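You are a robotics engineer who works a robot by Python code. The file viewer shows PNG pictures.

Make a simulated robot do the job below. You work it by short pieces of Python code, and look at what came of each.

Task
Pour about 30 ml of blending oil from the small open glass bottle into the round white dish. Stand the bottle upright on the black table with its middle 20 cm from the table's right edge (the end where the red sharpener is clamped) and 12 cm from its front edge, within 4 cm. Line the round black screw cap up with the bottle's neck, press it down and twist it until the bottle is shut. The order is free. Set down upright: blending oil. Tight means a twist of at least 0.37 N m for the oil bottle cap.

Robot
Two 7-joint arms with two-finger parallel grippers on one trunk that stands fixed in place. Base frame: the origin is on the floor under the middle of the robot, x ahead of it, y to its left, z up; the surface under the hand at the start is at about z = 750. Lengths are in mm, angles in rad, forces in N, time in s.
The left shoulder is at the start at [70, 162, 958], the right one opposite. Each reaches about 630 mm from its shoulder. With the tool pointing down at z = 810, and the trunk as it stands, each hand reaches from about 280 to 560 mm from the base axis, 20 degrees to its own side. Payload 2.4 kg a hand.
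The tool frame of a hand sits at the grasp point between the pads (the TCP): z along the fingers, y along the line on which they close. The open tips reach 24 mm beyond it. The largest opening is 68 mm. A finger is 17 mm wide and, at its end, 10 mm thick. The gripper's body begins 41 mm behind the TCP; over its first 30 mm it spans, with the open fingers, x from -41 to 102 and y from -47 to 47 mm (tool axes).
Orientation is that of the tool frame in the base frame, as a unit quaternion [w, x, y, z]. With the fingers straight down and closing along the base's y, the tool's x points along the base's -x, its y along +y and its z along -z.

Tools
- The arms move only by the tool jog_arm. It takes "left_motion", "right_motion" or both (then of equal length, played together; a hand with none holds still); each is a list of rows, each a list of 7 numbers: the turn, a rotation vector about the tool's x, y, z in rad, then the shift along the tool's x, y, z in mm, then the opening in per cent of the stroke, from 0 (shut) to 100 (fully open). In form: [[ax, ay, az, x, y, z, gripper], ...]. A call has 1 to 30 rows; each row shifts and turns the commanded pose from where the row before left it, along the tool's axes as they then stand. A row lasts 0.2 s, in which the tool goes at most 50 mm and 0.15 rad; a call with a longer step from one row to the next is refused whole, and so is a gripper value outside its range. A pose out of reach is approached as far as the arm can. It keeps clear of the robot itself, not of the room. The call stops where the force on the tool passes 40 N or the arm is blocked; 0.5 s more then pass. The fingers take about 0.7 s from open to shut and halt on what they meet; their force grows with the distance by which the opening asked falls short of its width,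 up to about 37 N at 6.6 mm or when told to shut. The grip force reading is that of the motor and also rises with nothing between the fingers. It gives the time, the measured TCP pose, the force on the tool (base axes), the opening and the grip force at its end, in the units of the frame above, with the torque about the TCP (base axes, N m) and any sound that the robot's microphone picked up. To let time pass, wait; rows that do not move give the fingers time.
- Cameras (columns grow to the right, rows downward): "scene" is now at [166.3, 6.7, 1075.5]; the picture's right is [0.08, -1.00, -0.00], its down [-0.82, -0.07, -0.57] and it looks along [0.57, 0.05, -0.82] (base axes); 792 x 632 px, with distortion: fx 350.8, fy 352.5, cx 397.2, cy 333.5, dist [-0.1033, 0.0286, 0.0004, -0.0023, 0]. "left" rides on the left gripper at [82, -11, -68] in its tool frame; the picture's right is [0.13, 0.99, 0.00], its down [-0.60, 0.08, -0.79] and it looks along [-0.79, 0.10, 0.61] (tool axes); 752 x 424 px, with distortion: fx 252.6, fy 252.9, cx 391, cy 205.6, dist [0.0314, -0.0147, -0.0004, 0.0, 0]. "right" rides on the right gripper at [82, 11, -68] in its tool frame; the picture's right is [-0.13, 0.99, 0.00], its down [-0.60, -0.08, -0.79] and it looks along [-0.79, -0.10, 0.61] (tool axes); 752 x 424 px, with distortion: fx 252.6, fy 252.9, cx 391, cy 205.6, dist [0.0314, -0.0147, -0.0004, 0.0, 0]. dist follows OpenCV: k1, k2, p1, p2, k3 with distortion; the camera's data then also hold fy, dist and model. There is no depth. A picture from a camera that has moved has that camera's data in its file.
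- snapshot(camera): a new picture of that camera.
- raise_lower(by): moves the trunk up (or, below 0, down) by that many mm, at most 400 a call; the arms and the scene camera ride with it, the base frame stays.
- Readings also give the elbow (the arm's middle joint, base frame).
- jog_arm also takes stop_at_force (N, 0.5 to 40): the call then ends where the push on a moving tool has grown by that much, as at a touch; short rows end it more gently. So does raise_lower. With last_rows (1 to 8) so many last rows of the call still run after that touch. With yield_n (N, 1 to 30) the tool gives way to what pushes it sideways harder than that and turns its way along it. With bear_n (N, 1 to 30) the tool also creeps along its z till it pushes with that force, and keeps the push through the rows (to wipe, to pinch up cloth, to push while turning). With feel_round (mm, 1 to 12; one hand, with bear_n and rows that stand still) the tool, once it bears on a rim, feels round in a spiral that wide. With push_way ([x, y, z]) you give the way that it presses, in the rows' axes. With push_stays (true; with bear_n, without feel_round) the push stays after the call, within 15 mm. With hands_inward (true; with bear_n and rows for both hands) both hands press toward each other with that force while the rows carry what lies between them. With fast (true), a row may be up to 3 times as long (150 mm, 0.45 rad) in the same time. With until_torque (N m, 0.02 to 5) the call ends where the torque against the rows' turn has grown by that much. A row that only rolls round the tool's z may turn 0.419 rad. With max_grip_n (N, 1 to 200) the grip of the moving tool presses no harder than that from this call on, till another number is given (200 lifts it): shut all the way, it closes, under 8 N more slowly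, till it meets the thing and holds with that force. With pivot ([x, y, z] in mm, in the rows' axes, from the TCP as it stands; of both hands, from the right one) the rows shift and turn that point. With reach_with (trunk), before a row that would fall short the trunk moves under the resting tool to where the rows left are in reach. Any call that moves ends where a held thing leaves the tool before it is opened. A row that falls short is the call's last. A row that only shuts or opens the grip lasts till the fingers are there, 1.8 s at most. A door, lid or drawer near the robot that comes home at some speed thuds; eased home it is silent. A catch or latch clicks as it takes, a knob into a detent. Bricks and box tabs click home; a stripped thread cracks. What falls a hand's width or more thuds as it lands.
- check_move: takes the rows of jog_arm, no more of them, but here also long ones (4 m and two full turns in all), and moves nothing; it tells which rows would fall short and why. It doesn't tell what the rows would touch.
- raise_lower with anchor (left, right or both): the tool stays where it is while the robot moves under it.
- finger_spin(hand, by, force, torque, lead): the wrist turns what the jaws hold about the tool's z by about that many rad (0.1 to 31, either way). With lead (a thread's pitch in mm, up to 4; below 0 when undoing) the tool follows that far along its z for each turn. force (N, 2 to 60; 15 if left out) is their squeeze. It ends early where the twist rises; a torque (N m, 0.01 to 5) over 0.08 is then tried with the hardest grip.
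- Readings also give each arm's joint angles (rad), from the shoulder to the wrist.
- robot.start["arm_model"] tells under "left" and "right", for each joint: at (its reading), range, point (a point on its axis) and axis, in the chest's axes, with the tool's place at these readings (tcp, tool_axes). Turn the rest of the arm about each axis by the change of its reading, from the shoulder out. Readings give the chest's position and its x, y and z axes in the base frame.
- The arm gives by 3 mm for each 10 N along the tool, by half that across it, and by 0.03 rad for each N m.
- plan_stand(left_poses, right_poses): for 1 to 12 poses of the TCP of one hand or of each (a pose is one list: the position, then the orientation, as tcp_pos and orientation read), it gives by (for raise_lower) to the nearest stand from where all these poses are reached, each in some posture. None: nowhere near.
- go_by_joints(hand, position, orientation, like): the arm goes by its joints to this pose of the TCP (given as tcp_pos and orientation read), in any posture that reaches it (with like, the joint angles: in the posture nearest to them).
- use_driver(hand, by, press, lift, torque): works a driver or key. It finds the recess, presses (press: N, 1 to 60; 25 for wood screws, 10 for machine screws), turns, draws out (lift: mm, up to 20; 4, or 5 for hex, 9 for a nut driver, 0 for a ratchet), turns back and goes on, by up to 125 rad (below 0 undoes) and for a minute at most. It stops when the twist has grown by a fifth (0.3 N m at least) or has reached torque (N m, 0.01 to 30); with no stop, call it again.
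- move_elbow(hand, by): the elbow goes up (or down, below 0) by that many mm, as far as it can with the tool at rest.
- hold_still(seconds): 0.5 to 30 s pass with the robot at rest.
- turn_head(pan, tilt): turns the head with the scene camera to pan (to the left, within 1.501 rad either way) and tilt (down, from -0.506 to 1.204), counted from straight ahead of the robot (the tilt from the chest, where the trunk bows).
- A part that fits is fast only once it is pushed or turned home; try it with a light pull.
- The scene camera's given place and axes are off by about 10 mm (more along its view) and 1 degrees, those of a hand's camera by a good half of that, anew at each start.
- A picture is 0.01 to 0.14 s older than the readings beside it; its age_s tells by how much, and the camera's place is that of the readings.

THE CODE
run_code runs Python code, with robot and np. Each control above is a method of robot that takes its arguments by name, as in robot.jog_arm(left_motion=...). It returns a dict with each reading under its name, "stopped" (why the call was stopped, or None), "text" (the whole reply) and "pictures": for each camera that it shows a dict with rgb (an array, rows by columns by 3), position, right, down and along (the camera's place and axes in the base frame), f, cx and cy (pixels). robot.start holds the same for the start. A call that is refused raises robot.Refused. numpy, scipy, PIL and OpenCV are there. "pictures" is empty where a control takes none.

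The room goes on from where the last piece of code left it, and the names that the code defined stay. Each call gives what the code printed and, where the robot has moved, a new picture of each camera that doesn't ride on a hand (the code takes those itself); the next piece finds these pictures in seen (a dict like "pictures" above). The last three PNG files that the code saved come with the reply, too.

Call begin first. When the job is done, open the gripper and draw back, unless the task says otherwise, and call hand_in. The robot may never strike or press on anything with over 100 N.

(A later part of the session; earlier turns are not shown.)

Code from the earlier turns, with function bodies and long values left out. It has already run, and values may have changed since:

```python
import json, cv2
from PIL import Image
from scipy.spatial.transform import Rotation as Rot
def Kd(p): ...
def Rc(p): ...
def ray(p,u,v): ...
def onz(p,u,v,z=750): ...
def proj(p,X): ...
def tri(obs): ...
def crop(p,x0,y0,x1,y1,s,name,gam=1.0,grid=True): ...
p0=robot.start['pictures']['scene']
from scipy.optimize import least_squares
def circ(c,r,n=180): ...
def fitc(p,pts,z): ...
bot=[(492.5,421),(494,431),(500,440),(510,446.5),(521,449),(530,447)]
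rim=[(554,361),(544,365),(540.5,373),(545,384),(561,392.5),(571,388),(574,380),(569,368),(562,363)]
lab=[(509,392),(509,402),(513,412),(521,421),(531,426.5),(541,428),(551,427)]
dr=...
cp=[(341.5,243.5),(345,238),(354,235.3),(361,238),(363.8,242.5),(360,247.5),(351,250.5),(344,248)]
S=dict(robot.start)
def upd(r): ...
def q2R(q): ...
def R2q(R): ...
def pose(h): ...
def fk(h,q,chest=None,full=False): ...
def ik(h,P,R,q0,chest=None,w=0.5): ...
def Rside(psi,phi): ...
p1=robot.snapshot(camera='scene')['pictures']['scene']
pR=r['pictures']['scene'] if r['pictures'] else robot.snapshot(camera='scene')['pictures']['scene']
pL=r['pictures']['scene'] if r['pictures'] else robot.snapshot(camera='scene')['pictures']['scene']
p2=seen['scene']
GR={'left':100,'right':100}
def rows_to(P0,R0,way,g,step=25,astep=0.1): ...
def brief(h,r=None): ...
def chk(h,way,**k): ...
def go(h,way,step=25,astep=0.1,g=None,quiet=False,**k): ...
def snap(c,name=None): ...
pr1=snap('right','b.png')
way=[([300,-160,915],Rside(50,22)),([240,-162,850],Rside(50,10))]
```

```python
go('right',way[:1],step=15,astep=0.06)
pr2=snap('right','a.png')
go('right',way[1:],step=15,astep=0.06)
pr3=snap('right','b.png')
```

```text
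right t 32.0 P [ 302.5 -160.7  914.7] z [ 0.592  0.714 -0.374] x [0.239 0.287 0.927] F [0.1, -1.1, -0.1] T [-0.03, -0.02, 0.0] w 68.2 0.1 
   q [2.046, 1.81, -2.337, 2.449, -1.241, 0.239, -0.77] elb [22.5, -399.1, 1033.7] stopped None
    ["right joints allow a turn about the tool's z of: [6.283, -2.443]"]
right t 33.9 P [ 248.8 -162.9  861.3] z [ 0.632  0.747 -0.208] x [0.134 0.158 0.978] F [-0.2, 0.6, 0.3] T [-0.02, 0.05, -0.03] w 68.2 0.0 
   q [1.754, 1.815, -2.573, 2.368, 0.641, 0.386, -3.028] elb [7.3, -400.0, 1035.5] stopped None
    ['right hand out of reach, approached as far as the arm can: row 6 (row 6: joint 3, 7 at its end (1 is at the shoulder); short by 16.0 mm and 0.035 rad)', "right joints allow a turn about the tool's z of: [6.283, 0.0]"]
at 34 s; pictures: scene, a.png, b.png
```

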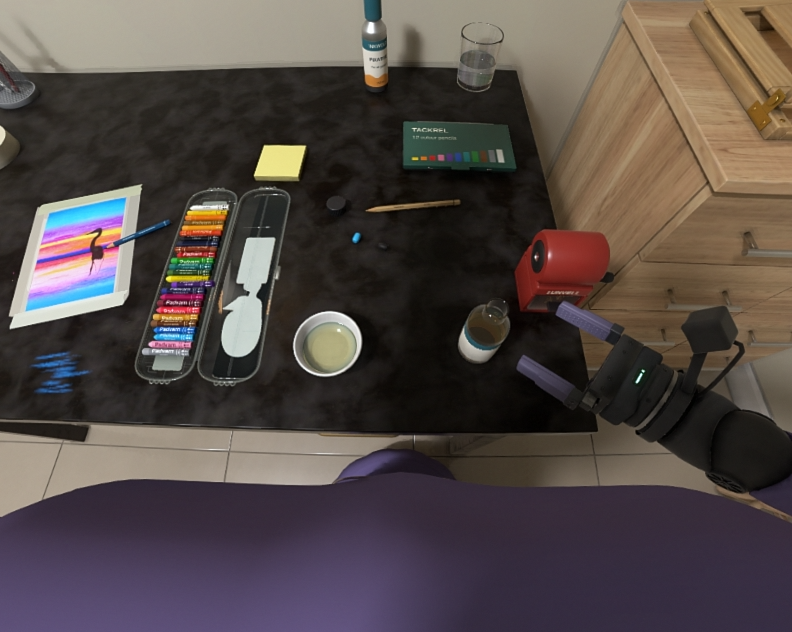

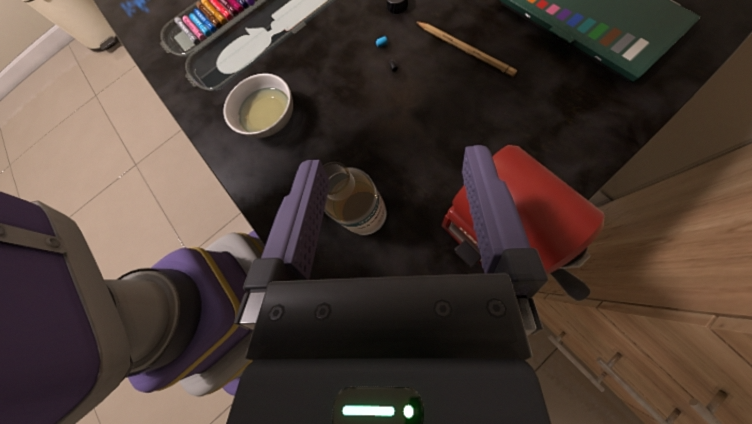

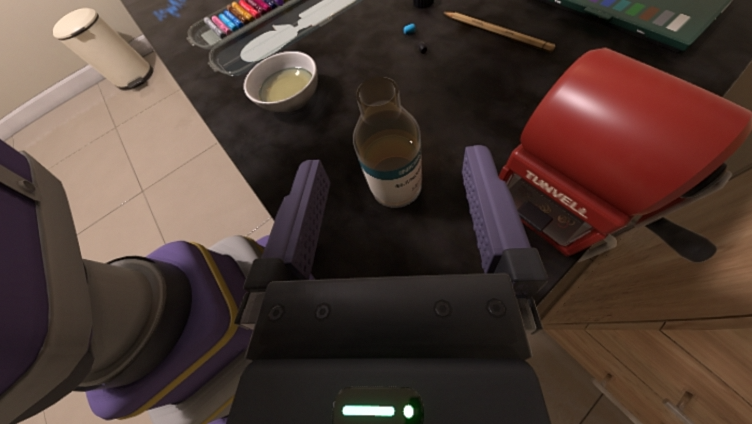

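```python
r=upd(robot.move_elbow(hand='right',by=-140)); brief('right',r)
crop(pr3,330,60,450,220,6,'a.png',0.7)
```

```text
right t 34.4 P [ 248.9 -162.5  861.4] z [ 0.632  0.747 -0.208] x [0.134 0.158 0.978] F [-0.1, 0.3, -0.3] T [-0.02, -0.01, -0.03] w 68.2 0.1 
   q [1.758, 1.813, -2.576, 2.37, 0.642, 0.384, -3.032] elb [7.3, -400.0, 1035.5] stopped None
    ['right hand out of reach, approached as far as the arm can: row 1']
at 34 s; pictures: scene, a.png
```

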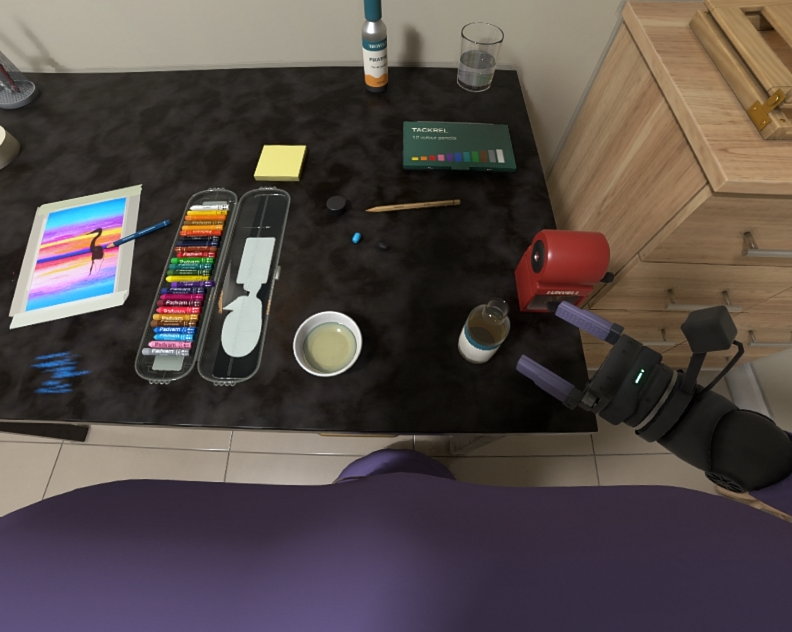

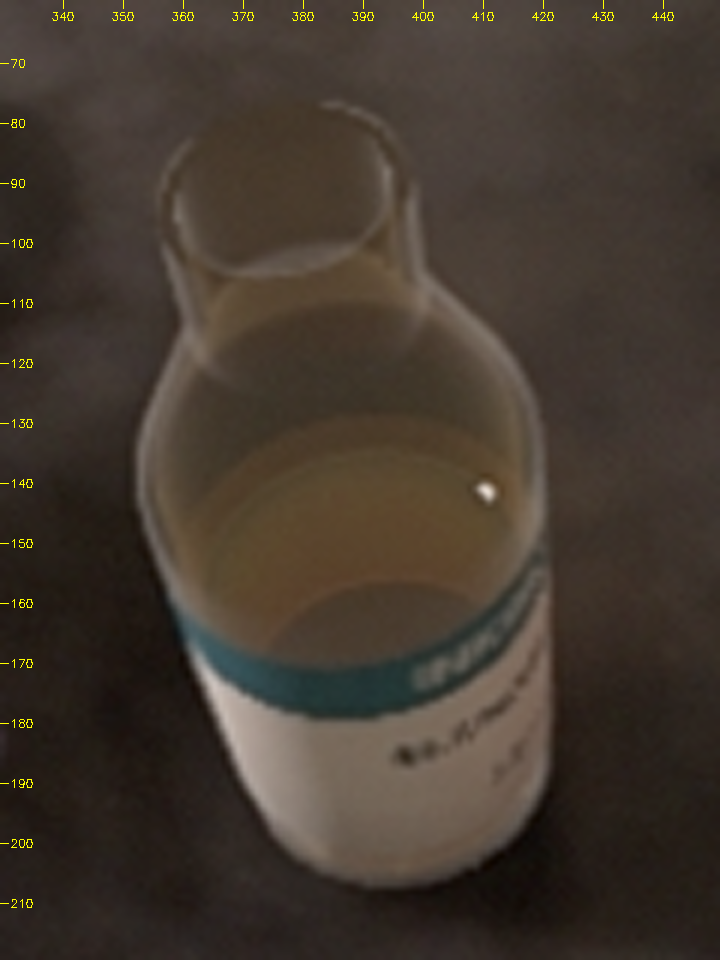

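```python
def simj(h,q1,n=9):
    q0=np.array(S[h+'_joint angles'])
    for t in np.linspace(0,1,n):
        a=fk(h,q0+(q1-q0)*t,full=True); print(a[0].round(),'tip',(a[0]+24*a[1][:,2]).round(),'cam',(a[0]+a[1]@[95,0,-68]).round(),'el',a[2][3].round(),'wr',a[2][5].round())
for P,R in[(np.array([230,-175,850.]),Rside(50,10))]:
    for like in([-0.62,0.61,0.116,2.02,-0.79,0.716,-1.944],[0.58,1.38,-1.69,2.02,-2.19,-0.82,-0.27]):
        q,e=ik('right',P,R,np.array(like)); print(q,e); simj('right',q)
# null-space family at present pose
P,R=fk('right',S['right_joint angles']); q=np.array(S['right_joint angles'])
for j1 in np.arange(1.7,-0.9,-0.2):
    def f(x):
        qq=np.r_[j1,x]; p,T=fk('right',qq); return np.r_[p-P,200*Rot.from_matrix(T.T@R).as_rotvec()]
    rr=least_squares(f,q[1:]); q=np.r_[j1,rr.x]; print(q,round(rr.cost,2),fk('right',q,full=True)[2][3].round())
```

```text
[-0.895  0.733  0.402  2.28  -0.798  0.638 -1.743] 0.0015450043708028058
[ 244. -159.  864.] tip [ 259. -141.  859.] cam [ 213. -195.  970.] el [   8. -397. 1036.] wr [ 139. -284.  898.]
[ 241. -138.  870.] tip [ 252. -117.  864.] cam [ 214. -175.  977.] el [  41. -402. 1047.] wr [ 162. -280.  906.]
[ 233. -104.  877.] tip [240. -81. 872.] cam [ 211. -150.  982.] el [  72. -400. 1037.] wr [ 183. -259.  905.]
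[223. -69. 887.] tip [227. -46. 885.] cam [ 207. -128.  987.] el [  91. -394. 1010.] wr [ 197. -233.  900.]
[219. -46. 900.] tip [221. -22. 901.] cam [ 204. -116.  992.] el [  89. -384.  976.] wr [ 202. -211.  894.]
[224. -41. 909.] tip [227. -18. 912.] cam [ 206. -119.  994.] el [  67. -372.  944.] wr [ 201. -204.  888.]
[236. -60. 905.] tip [243. -37. 908.] cam [ 209. -137.  989.] el [  25. -359.  924.] wr [ 192. -218.  880.]
[ 244. -105.  883.] tip [255. -84. 884.] cam [ 209. -169.  974.] el [ -28. -345.  925.] wr [ 168. -252.  874.]
[ 230. -175.  850.] tip [ 245. -157.  846.] cam [ 198. -214.  955.] el [ -83. -330.  951.] wr [ 125. -300.  879.]
[ 0.595  1.685 -1.641  2.28  -2.236 -0.706 -0.174] 0.0009445072871092713
[ 244. -159.  864.] tip [ 259. -141.  859.] cam [ 213. -195.  970.] el [   8. -397. 1036.] wr [ 139. -284.  898.]
[ 224. -165.  830.] tip [ 237. -147.  820.] cam [ 213. -186.  944.] el [  11. -399. 1043.] wr [ 137. -289.  897.]
[ 214. -182.  801.] tip [ 226. -166.  787.] cam [ 216. -185.  918.] el [  15. -400. 1050.] wr [ 135. -293.  896.]
[ 215. -205.  783.] tip [ 227. -191.  767.] cam [ 221. -192.  899.] el [  20. -401. 1055.] wr [ 133. -296.  894.]
[ 226. -223.  779.] tip [ 240. -212.  762.] cam [ 228. -202.  894.] el [  26. -401. 1059.] wr [ 131. -298.  892.]
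[ 240. -230.  787.] tip [ 256. -220.  772.] cam [ 231. -209.  902.] el [  31. -402. 1061.] wr [ 130. -300.  890.]
[ 250. -223.  805.] tip [ 268. -211.  793.] cam [ 228. -213.  919.] el [  37. -402. 1062.] wr [ 129. -301.  887.]
[ 249. -202.  828.] tip [ 266. -188.  820.] cam [ 216. -213.  939.] el [  43. -402. 1062.] wr [ 127. -301.  883.]
[ 230. -175.  850.] tip [ 245. -157.  846.] cam [ 198. -214.  955.] el [  48. -403. 1061.] wr [ 125. -300.  879.]
[ 1.7    1.793 -2.532  2.37   0.699  0.4   -3.085] 0.0 [  12. -398. 1039.]
[ 1.5    1.745 -2.366  2.37   0.825  0.445 -3.2  ] 0.0 [  23. -401. 1047.]
[ 1.3    1.718 -2.19   2.37   0.898  0.479 -3.266] 0.0 [  31. -402. 1052.]
[ 1.1    1.702 -2.008  2.37   0.947  0.507 -3.309] 0.0 [  37. -402. 1055.]
[ 0.9    1.693 -1.823  2.37   0.985  0.53  -3.342] 0.0 [  42. -402. 1059.]
[ 0.7    1.689 -1.636  2.37   1.016  0.552 -3.369] 0.0 [  47. -403. 1061.]
[ 0.5    1.689 -1.45   2.37   1.044  0.573 -3.393] 0.0 [  52. -402. 1064.]
[ 0.3    1.695 -1.263  2.37   1.072  0.596 -3.417] 0.0 [  57. -402. 1066.]
[ 0.1    1.706 -1.079  2.37   1.102  0.623 -3.441] 0.0 [  63. -402. 1069.]
[-0.1    1.725 -0.898  2.37   1.135  0.656 -3.468] 0.0 [  69. -401. 1073.]
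[-0.3    1.757 -0.724  2.37   1.176  0.701 -3.5  ] 0.0 [  79. -400. 1077.]
[-0.5    1.814 -0.564  2.37   1.23   0.772 -3.54 ] 0.0 [  94. -397. 1083.]
[-0.7    1.922 -0.434  2.37   1.307  0.896 -3.593] 0.0 [ 119. -390. 1092.]
at 34 s; pictures: none, as the robot has not moved
```

```python
r=upd(robot.raise_lower(by=130)); brief('right',r); print(S['chest position'])
P=np.array([240,-160,960.]);R=Rside(50,10)
q,e=ik('right',P,R,np.array([-0.62,0.61,0.116,2.02,-0.79,0.716,-1.944])); print(q,e); simj('right',q)
```

```text
right t 36.5 P [ 249.6 -161.6  997.7] z [ 0.631  0.751 -0.197] x [0.117 0.159 0.98 ] F [0.3, -0.2, 0.8] T [0.04, -0.01, -0.03] w 68.2 0.0 
   q [1.731, 1.772, -2.552, 2.346, 0.665, 0.379, -2.998] elb [5.0, -397.9, 1165.0] stopped None
[20.7, -1.0, 1189.5]
[-0.779  0.806  0.196  2.21  -0.826  0.526 -1.74 ] 0.0015012896883642001
[ 245. -162.  998.] tip [ 260. -144.  993.] cam [ 213. -198. 1104.] el [   4. -401. 1162.] wr [ 141. -287. 1029.]
[ 242. -142.  999.] tip [ 253. -122.  994.] cam [ 213. -178. 1107.] el [  33. -403. 1172.] wr [ 161. -282. 1036.]
[ 235. -112. 1000.] tip [243. -90. 996.] cam [ 211. -153. 1107.] el [  61. -401. 1163.] wr [ 179. -264. 1034.]
[ 227.  -80. 1004.] tip [ 232.  -57. 1001.] cam [ 207. -131. 1108.] el [  79. -395. 1141.] wr [ 192. -241. 1028.]
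[ 223.  -56. 1011.] tip [ 227.  -33. 1010.] cam [ 205. -117. 1109.] el [  80. -386. 1109.] wr [ 197. -220. 1020.]
[ 227.  -47. 1015.] tip [ 232.  -24. 1016.] cam [ 207. -115. 1108.] el [  64. -376. 1078.] wr [ 197. -210. 1012.]
[ 238.  -60. 1011.] tip [ 245.  -37. 1012.] cam [ 211. -127. 1102.] el [  30. -364. 1055.] wr [ 189. -218. 1002.]
[247. -97. 991.] tip [258. -76. 991.] cam [ 214. -155. 1087.] el [ -16. -352. 1048.] wr [ 170. -244.  993.]
[ 240. -160.  960.] tip [ 255. -142.  956.] cam [ 208. -199. 1065.] el [ -69. -339. 1060.] wr [ 135. -285.  989.]
at 36 s; pictures: scene
```

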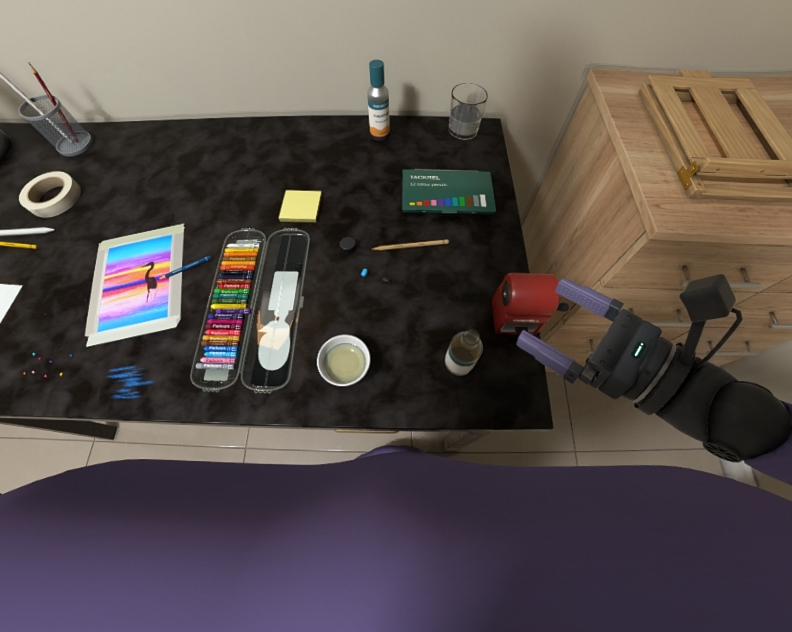

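```python
p3=seen['scene']
r=upd(robot.go_by_joints(hand='right',position=[235,-168,960],orientation=R2q(R),like=[float(x) for x in q])); brief('right',r)
pr4=snap('right','a.png')
```

```text
right t 40.5 P [ 234.8 -167.6  961.8] z [ 0.629  0.758 -0.172] x [0.111 0.132 0.985] F [-0.1, 0.3, -0.3] T [-0.02, -0.02, 0.01] w 68.2 0.0 
   q [-0.815, 0.749, 0.255, 2.196, -0.84, 0.607, -1.749] elb [-79.7, -332.4, 1061.5] stopped None
at 41 s; pictures: scene, a.png
```

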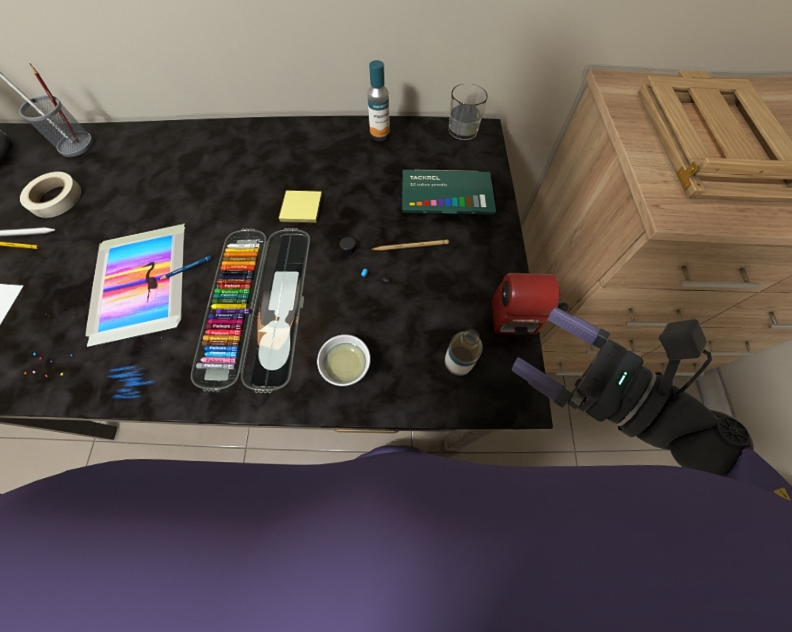

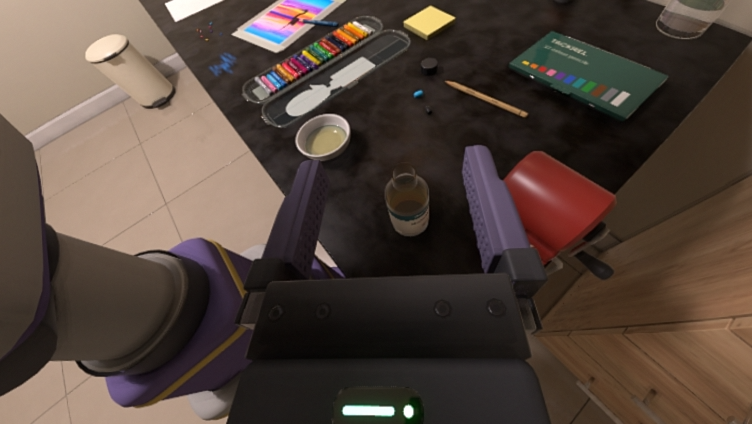

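```python
r=upd(robot.raise_lower(by=-100)); brief('right',r); print(S['chest position'])
pr5=snap('right')
go('right',[([240,-165,815],Rside(50,5))],step=12,astep=0.05)
pr6=snap('right','a.png')
crop(pr6,320,20,460,200,6,'b.png',0.7)
```

```text
right t 42.3 P [ 234.3 -166.8  861.1] z [ 0.63   0.757 -0.171] x [0.109 0.132 0.985] F [0.6, -0.6, -0.8] T [0.0, 0.0, -0.03] w 68.2 0.1 
   q [-0.759, 0.553, 0.351, 2.222, -1.038, 0.778, -1.611] elb [-92.8, -298.4, 942.9] stopped None
[31.6, -0.3, 1092.2]
right t 44.2 P [ 240.1 -164.6  813.3] z [ 0.644  0.76  -0.083] x [0.055 0.063 0.997] F [-0.7, 0.3, 0.1] T [-0.01, 0.04, 0.01] w 68.2 0.1 
   q [-0.604, 0.422, 0.244, 1.941, -0.97, 0.93, -1.855] elb [-73.2, -265.7, 912.9] stopped None
    ["right joints allow a turn about the tool's z of: [6.283, -1.222]"]
at 44 s; pictures: scene, a.png, b.png
```

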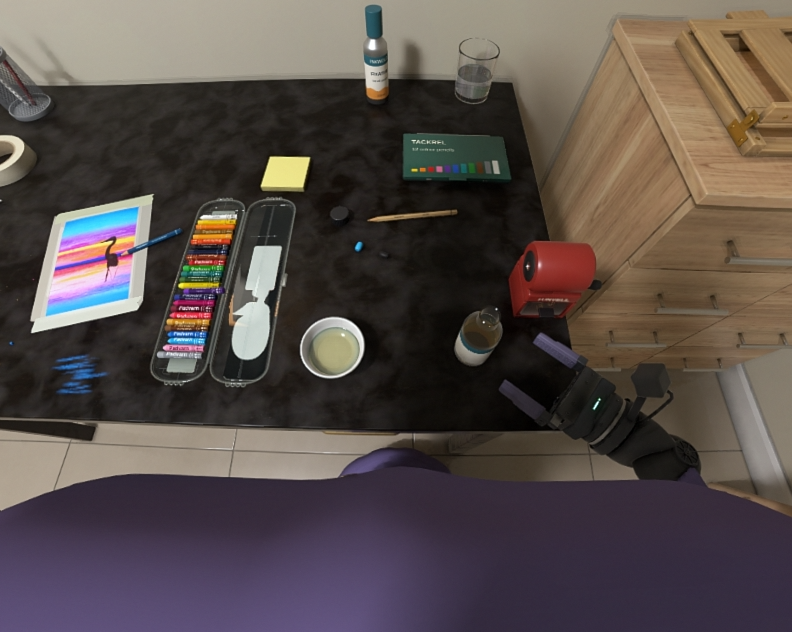

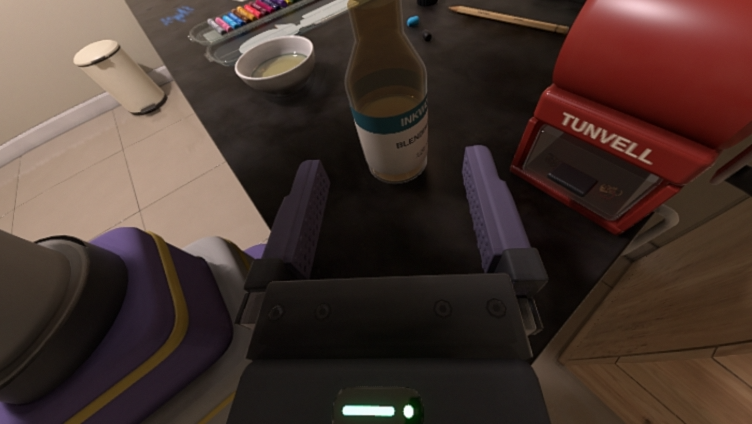

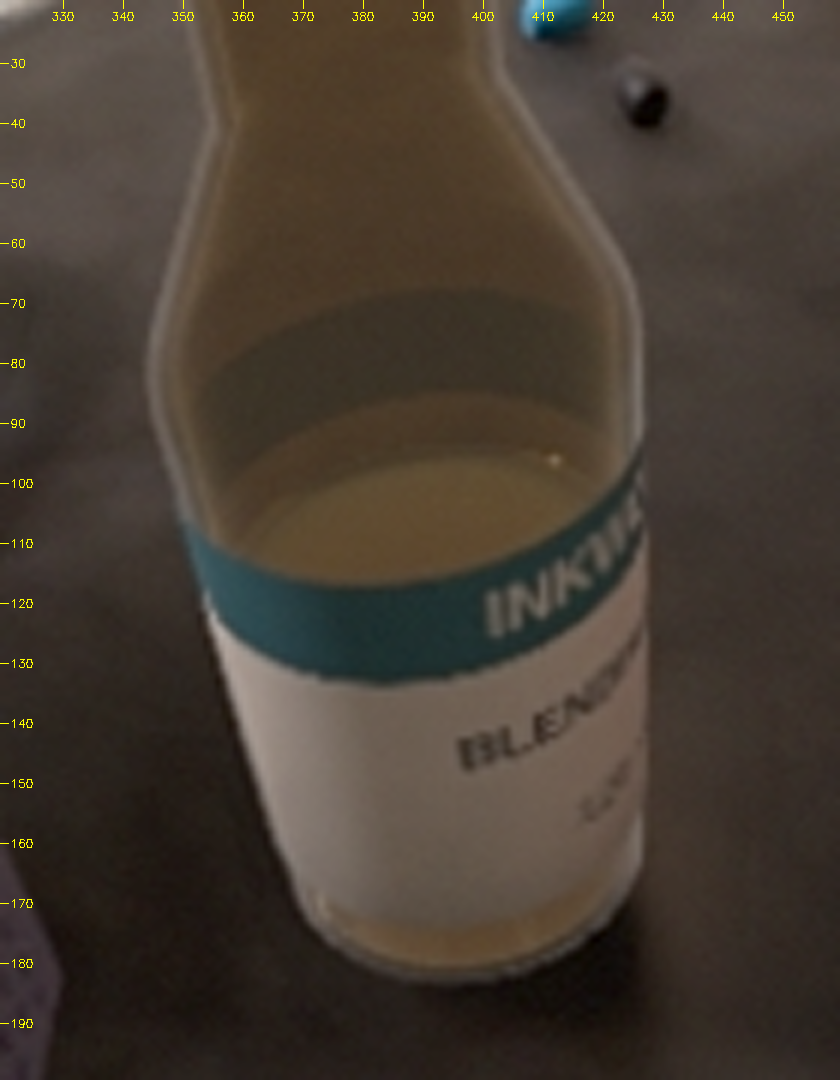

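```python
crop(pr5,330,60,460,220,6,'a.png',0.7)
crop(pr6,330,0,440,110,8,'b.png',0.6)
crop(pr6,220,20,330,110,8,'c.png',0.8)
lab6=[(350,107),(355,111),(365,115.3),(380,117),(395,115.5),(410,109),(420,101),(426,94)]
lab3=[(358,160),(365,166),(375,169.8),(385,170.5),(400,167.5),(410,162),(419,152)]
for z in (800,805,810,815): print(z,fitc(pr6,lab6,z),fitc(pr3,lab3,z))
b6=[(369,170),(374,177),(383,181.5),(395,183.2),(408,181),(419,175),(426,164)]
b3=[(375,198),(382,204),(395,207),(408,204),(417,197),(421,188)]
for z in (745,750,755): print(z,fitc(pr6,b6,z),fitc(pr3,b3,z))
```

```text
800 (array([299.061, -87.419,  27.762]), np.float64(0.4478735799304978)) (array([294.965, -93.11 ,  27.793]), np.float64(0.10657561459100862))
805 (array([294.582, -93.873,  26.403]), np.float64(0.4259404944830436)) (array([292.721, -96.737,  26.902]), np.float64(0.1031575383948038))
810 (array([ 290.103, -100.326,   25.043]), np.float64(0.404007410380963)) (array([ 290.477, -100.364,   26.01 ]), np.float64(0.09973946197732175))
815 (array([ 285.624, -106.78 ,   23.684]), np.float64(0.38207432685974396)) (array([ 288.233, -103.991,   25.119]), np.float64(0.09632138579739191))
745 (array([291.478, -97.874,  25.066]), np.float64(0.3371615379855939)) (array([290.708, -99.582,  24.519]), np.float64(0.22026012661646988))
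750 (array([ 288.809, -101.736,   24.268]), np.float64(0.32643074405968164)) (array([ 289.15 , -102.109,   23.938]), np.float64(0.21503821753655217))
755 (array([ 286.139, -105.597,   23.47 ]), np.float64(0.3156999502316218)) (array([ 287.592, -104.637,   23.357]), np.float64(0.20981630845329136))
at 44 s; pictures: a.png, b.png, c.png
```

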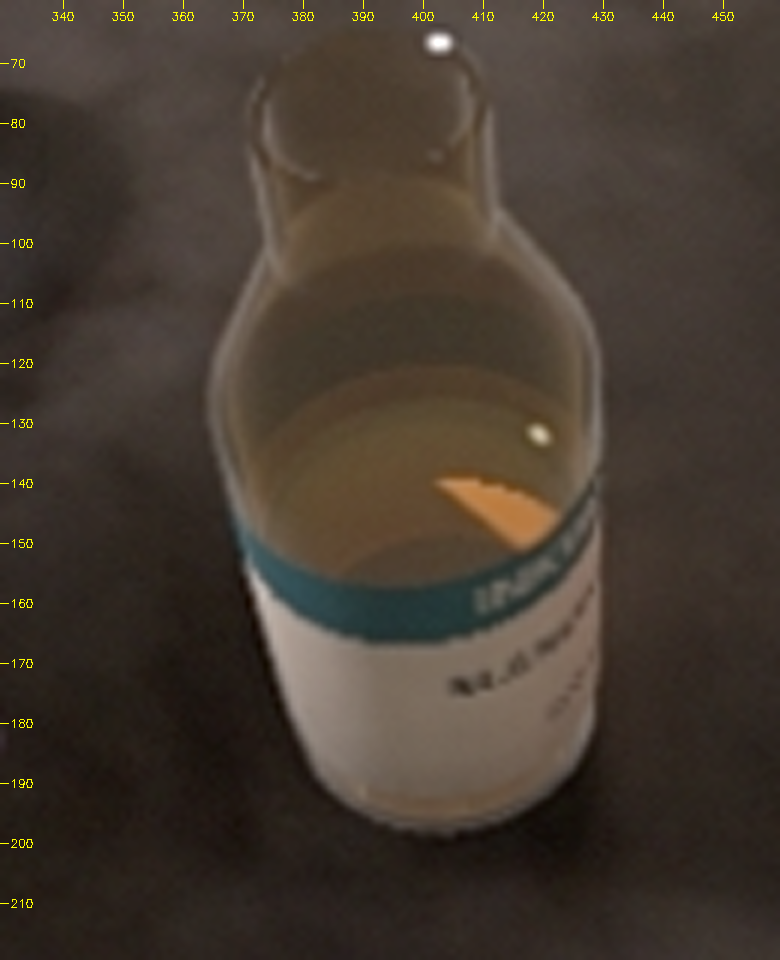

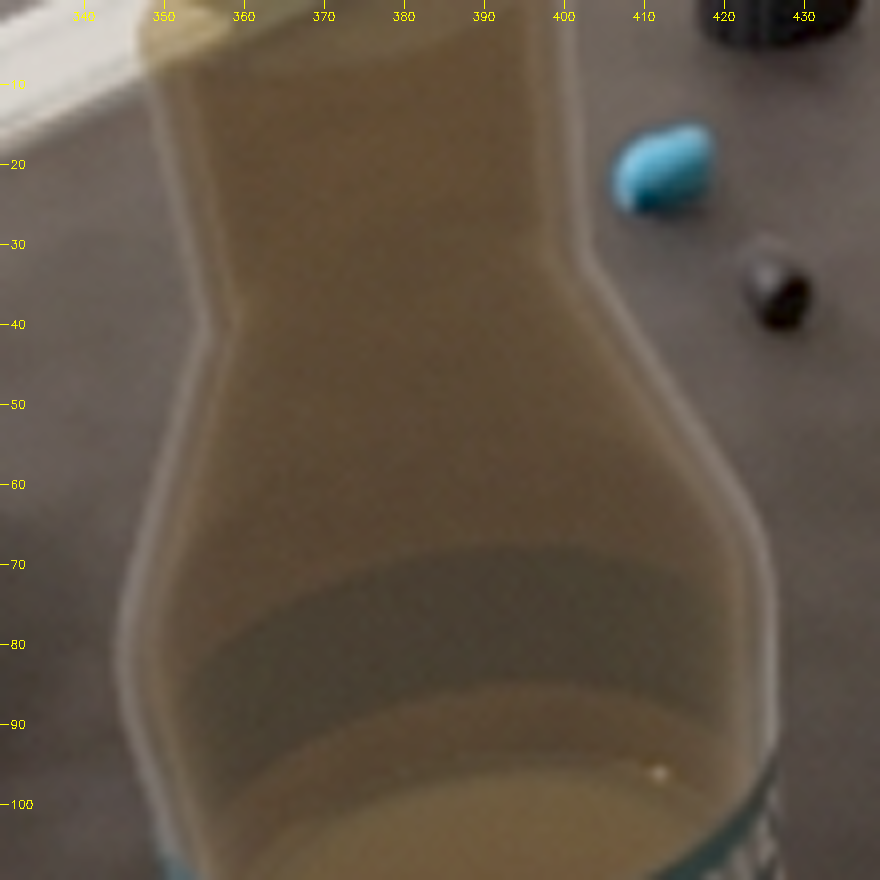

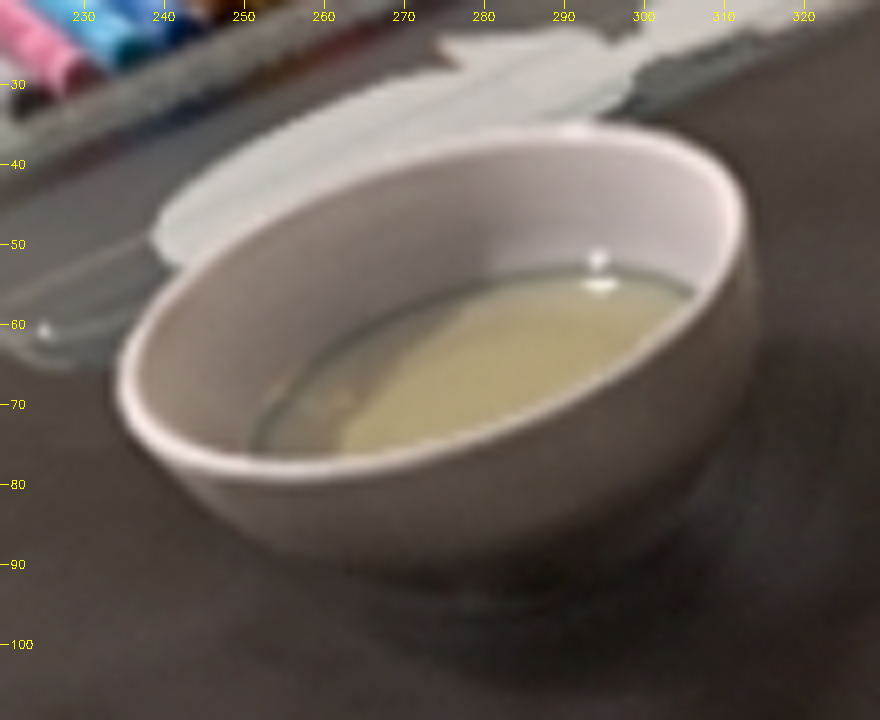

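```python
views={'p0':(p0,'scene'),'p1':(p1,'scene'),'p2':(p2,'scene'),'p3':(p3,'scene'),'pR':(pR,'scene'),'pL':(pL,'scene'),
 'pr1':(pr1,'right'),'pr2':(pr2,'right'),'pr3':(pr3,'right'),'pr4':(pr4,'right'),'pr5':(pr5,'right'),'pr6':(pr6,'right'),'prs':(None,'right')}
del views['prs']
gx,gy=np.meshgrid(np.arange(950,150,-1.),np.arange(500,-300,-1.),indexing='ij')
def ortho(p,z=755):
    X=np.c_[gx.ravel(),gy.ravel(),np.full(gx.size,z)]
    Xc=(X-p['position'])@Rc(p); K,d=Kd(p)
    x=Xc[:,0]/Xc[:,2];y=Xc[:,1]/Xc[:,2];r2=x*x+y*y
    f=1+d[0]*r2+d[1]*r2*r2
    u=K[0,0]*(x*f+2*d[2]*x*y+d[3]*(r2+2*x*x))+K[0,2]; v=K[1,1]*(y*f+d[2]*(r2+2*y*y)+2*d[3]*x*y)+K[1,2]
    bad=(Xc[:,2]<=0)|(r2>3.2); u[bad]=-10
    return cv2.remap(p['rgb'],u.reshape(gx.shape).astype('f4'),v.reshape(gx.shape).astype('f4'),cv2.INTER_CUBIC)
O={k:ortho(v[0]) for k,v in views.items()}
Image.fromarray(np.vstack([np.hstack([O['p0'],O['p3']]),np.hstack([O['pr2'],O['pr4']])])).save('a.png')
```

```text
at 44 s; pictures: a.png
```

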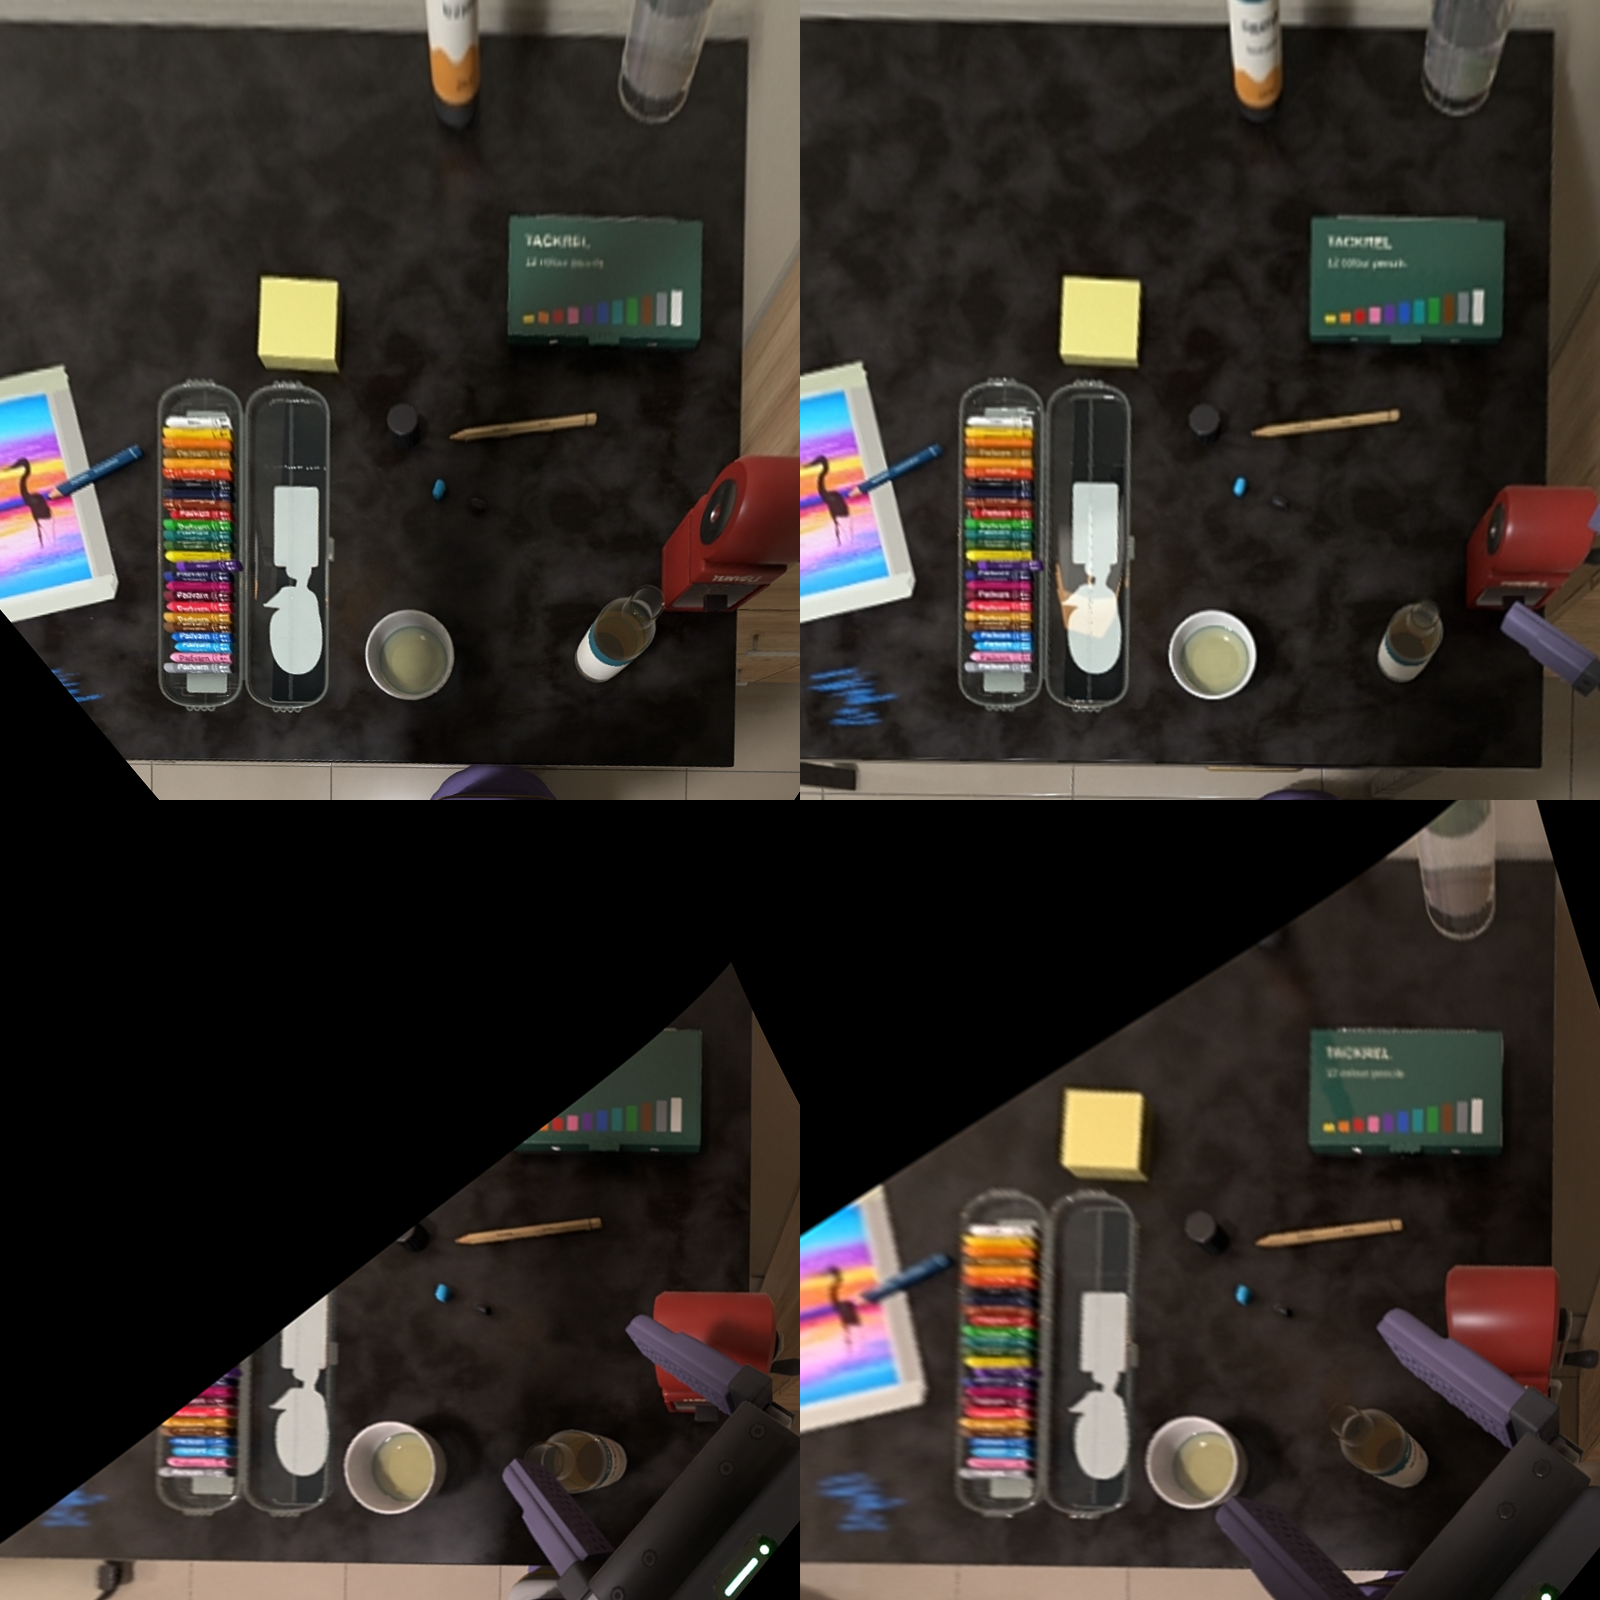

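```python
def o2w(c,r,z=755): return np.array([950-r,500-c,z])
def gray(im): return cv2.GaussianBlur((cv2.cvtColor(im,cv2.COLOR_RGB2GRAY)/255.).astype('f4')**0.6,(0,0),1.2)
G={k:gray(v) for k,v in O.items()}
ref='p1'
mask=np.zeros((800,800),np.uint8); mask[200:745,25:730]=255; mask[440:700,560:]=0; mask[600:710,355:465]=0
fs=cv2.goodFeaturesToTrack(G[ref],90,0.02,16,mask=mask,blockSize=9)[:,0].astype(int)
def match(ref,k,c,r,w=13,s=22):
    T=G[ref][r-w:r+w+1,c-w:c+w+1]
    r0,c0=max(r-w-s,0),max(c-w-s,0); I=G[k][r0:r+w+s+1,c0:c+w+s+1]
    M=cv2.matchTemplate(I,T,cv2.TM_CCOEFF_NORMED); _,mx,_,(a,b)=cv2.minMaxLoc(M)
    if mx<0.85 or a in(0,M.shape[1]-1) or b in(0,M.shape[0]-1): return None
    da=(M[b,a-1]-M[b,a+1])/2/(M[b,a-1]-2*M[b,a]+M[b,a+1]); db=(M[b-1,a]-M[b+1,a])/2/(M[b-1,a]-2*M[b,a]+M[b+1,a])
    return c0+a+w+da,r0+b+w+db
def mktracks():
    tr=[]
    for c,r in fs:
        t={}
        for k in views:
            m=match(ref,k,c,r)
            if m: t[k]=proj(views[k][0],o2w(*m))[0]
        if len(t)>=5: tr.append((o2w(c,r),t))
    return tr
tracks=mktracks()
print(len(tracks),{k:sum(k in t for _,t in tracks) for k in views})
def corr(p,x):
    R=Rc(p); U,_,V=np.linalg.svd(R); R=U@V; R2=R@Rot.from_rotvec(x[:3]).as_matrix()
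    q=dict(p); q['position']=np.array(p['position'])+R@x[3:6]; q['right'],q['down'],q['along']=R2.T; return q
def BA(cams):
    n=len(cams)*6
    idx={k:[i for i,(_,t) in enumerate(tracks) if k in t] for k in views}
    uv={k:np.array([tracks[i][1][k] for i in idx[k]]) for k in views}
    def f(x):
        X=x[n:].reshape(-1,3); out=[]
        for k,(p,c) in views.items():
            if idx[k]:
                j=cams.index(c)*6
                out.append((proj(corr(p,x[j:j+6]),X[idx[k]])-uv[k]).ravel()/0.7)
        for j,c in enumerate(cams):
            s=1 if c=='scene' else .55
            out.append(x[6*j:6*j+6]/(s*np.array([.012,.012,.012,6,6,10])))
        return np.concatenate(out)
    x0=np.r_[np.zeros(n),np.ravel([t[0] for t in tracks])]
    r=least_squares(f,x0,loss='soft_l1',x_scale='jac',max_nfev=40)
    print('med res',np.median(np.abs(r.fun))*.7)
    return {c:r.x[6*j:6*j+6] for j,c in enumerate(cams)},r.x[n:].reshape(-1,3)
CAL,XX=BA(['scene','right']); print(CAL); print(XX[np.argsort(XX[:,2])].round(1))
```

```text
86 {'p0': 85, 'p1': 86, 'p2': 86, 'p3': 85, 'pR': 18, 'pL': 83, 'pr1': 21, 'pr2': 35, 'pr3': 37, 'pr4': 78, 'pr5': 38, 'pr6': 30}
med res 0.18271244539045028
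{'scene': array([ -0.014,  -0.002,  -0.01 ,  -1.704,  -4.101, -12.787]), 'right': array([ 0.006, -0.003, -0.015,  0.198, -0.883, -3.313])}
[[ 353.6  195.3  749.9]
 [ 253.9  324.1  750.8]
 [ 583.2  454.1  751. ]
 [ 379.2  194.6  751. ]
 [ 378.5  226.1  751.1]
 [ 364.7  215.1  751.1]
 [ 265.   218.9  751.1]
 [ 550.5  472.2  751.3]
 [ 335.8  236.1  751.6]
 [ 254.1  288.8  751.6]
 [ 463.4  423.9  752. ]
 [ 348.7  402.8  752.2]
 [ 369.4  426.5  752.9]
 [ 371.1  301.2  753.2]
 [ 246.1  216.6  753.2]
 [ 490.9  457.1  753.4]
 [ 532.6  326.1  753.4]
 [ 429.1  465.8  753.8]
 [ 452.8  482.9  753.9]
 [ 469.6  481.3  754.3]
 [ 278.   284.3  754.6]
 [ 457.1  230.3  755.6]
 [ 513.2   52.1  755.7]
 [ 415.6  326.5  756.1]
 [ 233.1  231.6  756.3]
 [ 415.1  297.9  756.6]
 [ 533.6  -92.8  756.8]
 [ 413.2  281.4  757. ]
 [ 456.5  191.   757.1]
 [ 447.7  451.2  757.2]
 [ 465.5   63.9  757.5]
 [ 488.4  372.4  757.8]
 [ 273.8  297.1  757.8]
 [ 560.   229.5  758.2]
 [ 465.   440.8  758.5]
 [ 232.4  317.2  758.6]
 [ 612.5   -8.   758.6]
 [ 575.5  171.   759.1]
 [ 558.1  205.8  759.2]
 [ 231.6  293.8  759.2]
 [ 528.4  264.4  759.9]
 [ 437.5  339.5  760. ]
 [ 267.   343.3  760.1]
 [ 303.2  328.   760.5]
 [ 308.9  280.   760.6]
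 [ 287.7  278.9  760.6]
 [ 427.   280.1  760.6]
 [ 384.9  335.9  760.7]
 [ 283.1  332.9  760.7]
 [ 440.4  287.9  760.7]
 [ 679.6  -62.3  760.8]
 [ 345.8  325.   760.9]
 [ 586.7  241.9  761. ]
 [ 317.9  318.5  761. ]
 [ 461.6  333.6  761. ]
 [ 326.2  278.4  761.1]
 [ 459.4  279.6  761.2]
 [ 417.6  339.5  761.3]
 [ 482.8  277.3  761.5]
 [ 556.2  315.1  761.6]
 [ 438.5   23.1  761.8]
 [ 517.4  335.   761.8]
 [ 653.5  169.3  761.9]
 [ 311.9  294.9  761.9]
 [ 369.1  324.   762.1]
 [ 512.9  277.   762.1]
 [ 342.8  292.8  762.2]
 [ 698.9  -55.4  762.5]
 [ 323.1  338.4  762.6]
 [ 476.9  334.5  762.7]
 [ 495.5  335.3  762.7]
 [ 656.8  239.2  762.8]
 [ 427.6  323.2  762.9]
 [ 372.8  268.5  763. ]
 [ 455.1  313.1  763.1]
 [ 619.4 -168.7  763.1]
 [ 648.5 -173.1  763.2]
 [ 392.3  281.5  764.7]
 [ 693.5  -75.9  764.9]
 [ 696.   -35.3  765.1]
 [ 716.6   -7.3  765.1]
 [ 617.9  -70.1  765.8]
 [ 619.6  -28.2  765.8]
 [ 674.   -32.6  766.9]
 [ 397.3  172.4  769.2]
 [ 701.9 -188.4  776.5]]
at 44 s; pictures: none, as the robot has not moved
```

```python
def C(p,c): return corr(p,CAL[c])
def cres(p,pts,c,r):
    Q=proj(p,circ(c,r,720)); pts=np.array(pts,float)
    cen=proj(p,c)[0]
    out=[]
    for x in pts:
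        d=np.linalg.norm(Q-x,axis=1); i=d[:-1].argmin(); t=Q[i+1]-Q[i-1 if i else -2]; t/=np.linalg.norm(t); n=np.array([t[1],-t[0]])
        out.append(n@(x-Q[i]))
    return np.array(out)
def fitcirc(obs,x0):
    r=least_squares(lambda q:np.concatenate([cres(p,pts,q[:3],q[3]) for p,pts in obs]),x0,diff_step=1e-4); return r.x,np.abs(r.fun).max().round(2)
c0,c3,c5,c6=C(p0,'scene'),C(pr3,'right'),C(pr5,'right'),C(pr6,'right')
far6=[(352,85),(360,76.5),(370,71.5),(380,68.7),(395,67.3),(410,69.5),(418,73)]
print('label top',fitcirc([(c0,lab),(c3,lab3),(c6,lab6+far6)],[290,-100,810,24]))
print('bottom',fitcirc([(c0,bot),(c3,b3),(c6,b6)],[290,-100,752,24]))
rim3=[(356.3,94),(361,83),(385,76.3),(394,81),(398,90)]
rim5=[(371,80),(373.5,72),(410.5,76),(407,68)]
print('rim',fitcirc([(c0,rim),(c3,rim3),(c5,rim5)],[290,-100,852,12.5]))
dr6=[(234,66),(238,57),(250,47.3),(270,38),(291,34.7),(305,37),(312.7,47),(308,57.5),(295,68),(275,76.5),(256,79.5),(241,76.5)]
print('dish',fitcirc([(c0,dr),(c6,dr6)],[286,84,780,42]))
dl0=[(290.5,418),(297,396),(312,383.5),(330,380),(348,387),(359,402),(360,417),(353,433),(338,443.5),(320,446.5),(302,439)]
dl6=[(250.5,75),(257,65.5),(270,58),(285,53.5),(298,53),(306,56)]
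print('dish level',fitcirc([(c0,dl0),(c6,dl6)],[286,84,765,34]))
for n,(u,v) in dict(fr=(689,558),br=(552,130),f1=(0,484),f2=(300,531),r1=(640,388)).items(): print(n,onz(c0,u,v))
print('cap',fitc(c0,cp,765))
```

```text
label top (array([ 288.893, -100.948,  814.572,   24.825]), np.float64(1.09))
bottom (array([ 289.125, -100.966,  753.18 ,   24.151]), np.float64(0.79))
rim (array([ 289.013, -101.339,  858.887,   12.449]), np.float64(1.38))
dish (array([280.701,  87.601, 780.552,  43.011]), np.float64(0.88))
dish level (array([280.548,  87.471, 766.215,  33.884]), np.float64(0.96))
fr [ 179.497 -247.98   750.   ]
br [ 926.626 -247.767  750.   ]
f1 [179.296 391.848 750.   ]
f2 [176.421  92.389 750.   ]
r1 [ 342.215 -247.254  750.   ]
cap (array([519.568, 100.759,  14.841]), np.float64(0.5420734213180296))
at 44 s; pictures: none, as the robot has not moved
```

```python
def overlay(p,box,s,name,curves,gam=0.65):
    x0,y0,x1,y1=box
    im=crop(p,*box,s,name,gam)
    for X,col in curves:
        Q=(proj(p,X)-[x0,y0]+.5)*s
        for a in Q: cv2.circle(im,(int(a[0]),int(a[1])),1,col,-1)
    Image.fromarray(im).save(name); return im
B0=np.array([289,-101,750.])
def silh(p,B,prof,ax=np.array([0,0,1.])):
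    out=[]
    for (r0,z0),(r1,z1) in zip(prof[:-1],prof[1:]):
        v=np.array(p['position'])-B; h=v@ax; vh=v-h*ax; D=np.linalg.norm(vh); e1=vh/D; e2=np.cross(ax,e1)
        k=(r1-r0)/(z1-z0)
        for t in np.linspace(0,1,int(abs(z1-z0)/2)+2):
            r=r0+t*(r1-r0); z=z0+t*(z1-z0); c=(r+k*(h-z))/D
            if abs(c)<1:
                for sg in(1,-1): out.append(B+ax*z+r*(c*e1+sg*np.sqrt(1-c*c)*e2))
    return np.array(out)
outer=[(24.4,2),(24.4,75),(12.5,94),(12.5,109)]
inner=[(22,3),(22,74),(10.3,93),(10.3,109)]
lv6=[(360,109),(370,101.8),(382,97.3),(395,95.3),(408,96.3),(417,99.5)]
for rr in(21.5,22,22.5):
    r=least_squares(lambda q:cres(c6,lv6,np.r_[B0[:2],q],rr),[795],diff_step=1e-4); print(rr,r.x,r.fun)
cur=lambda p:[(silh(p,B0,outer),(255,0,0)),(silh(p,B0,inner),(0,255,0)),(circ(B0+[0,0,47],22,40),(0,255,255)),(circ(B0+[0,0,109],12.5,30),(255,0,0))]
overlay(c6,(330,0,440,190),6,'a.png',cur(c6));overlay(c5,(350,55,445,205),7,'b.png',cur(c5));
```

```text
21.5 [797.211] [-1.848  0.02   0.944  0.975  0.223 -1.023]
22 [796.795] [-1.657 -0.009  0.836  0.872  0.22  -0.832]
22.5 [796.383] [-1.482 -0.038  0.731  0.772  0.215 -0.657]
at 44 s; pictures: a.png, b.png
```

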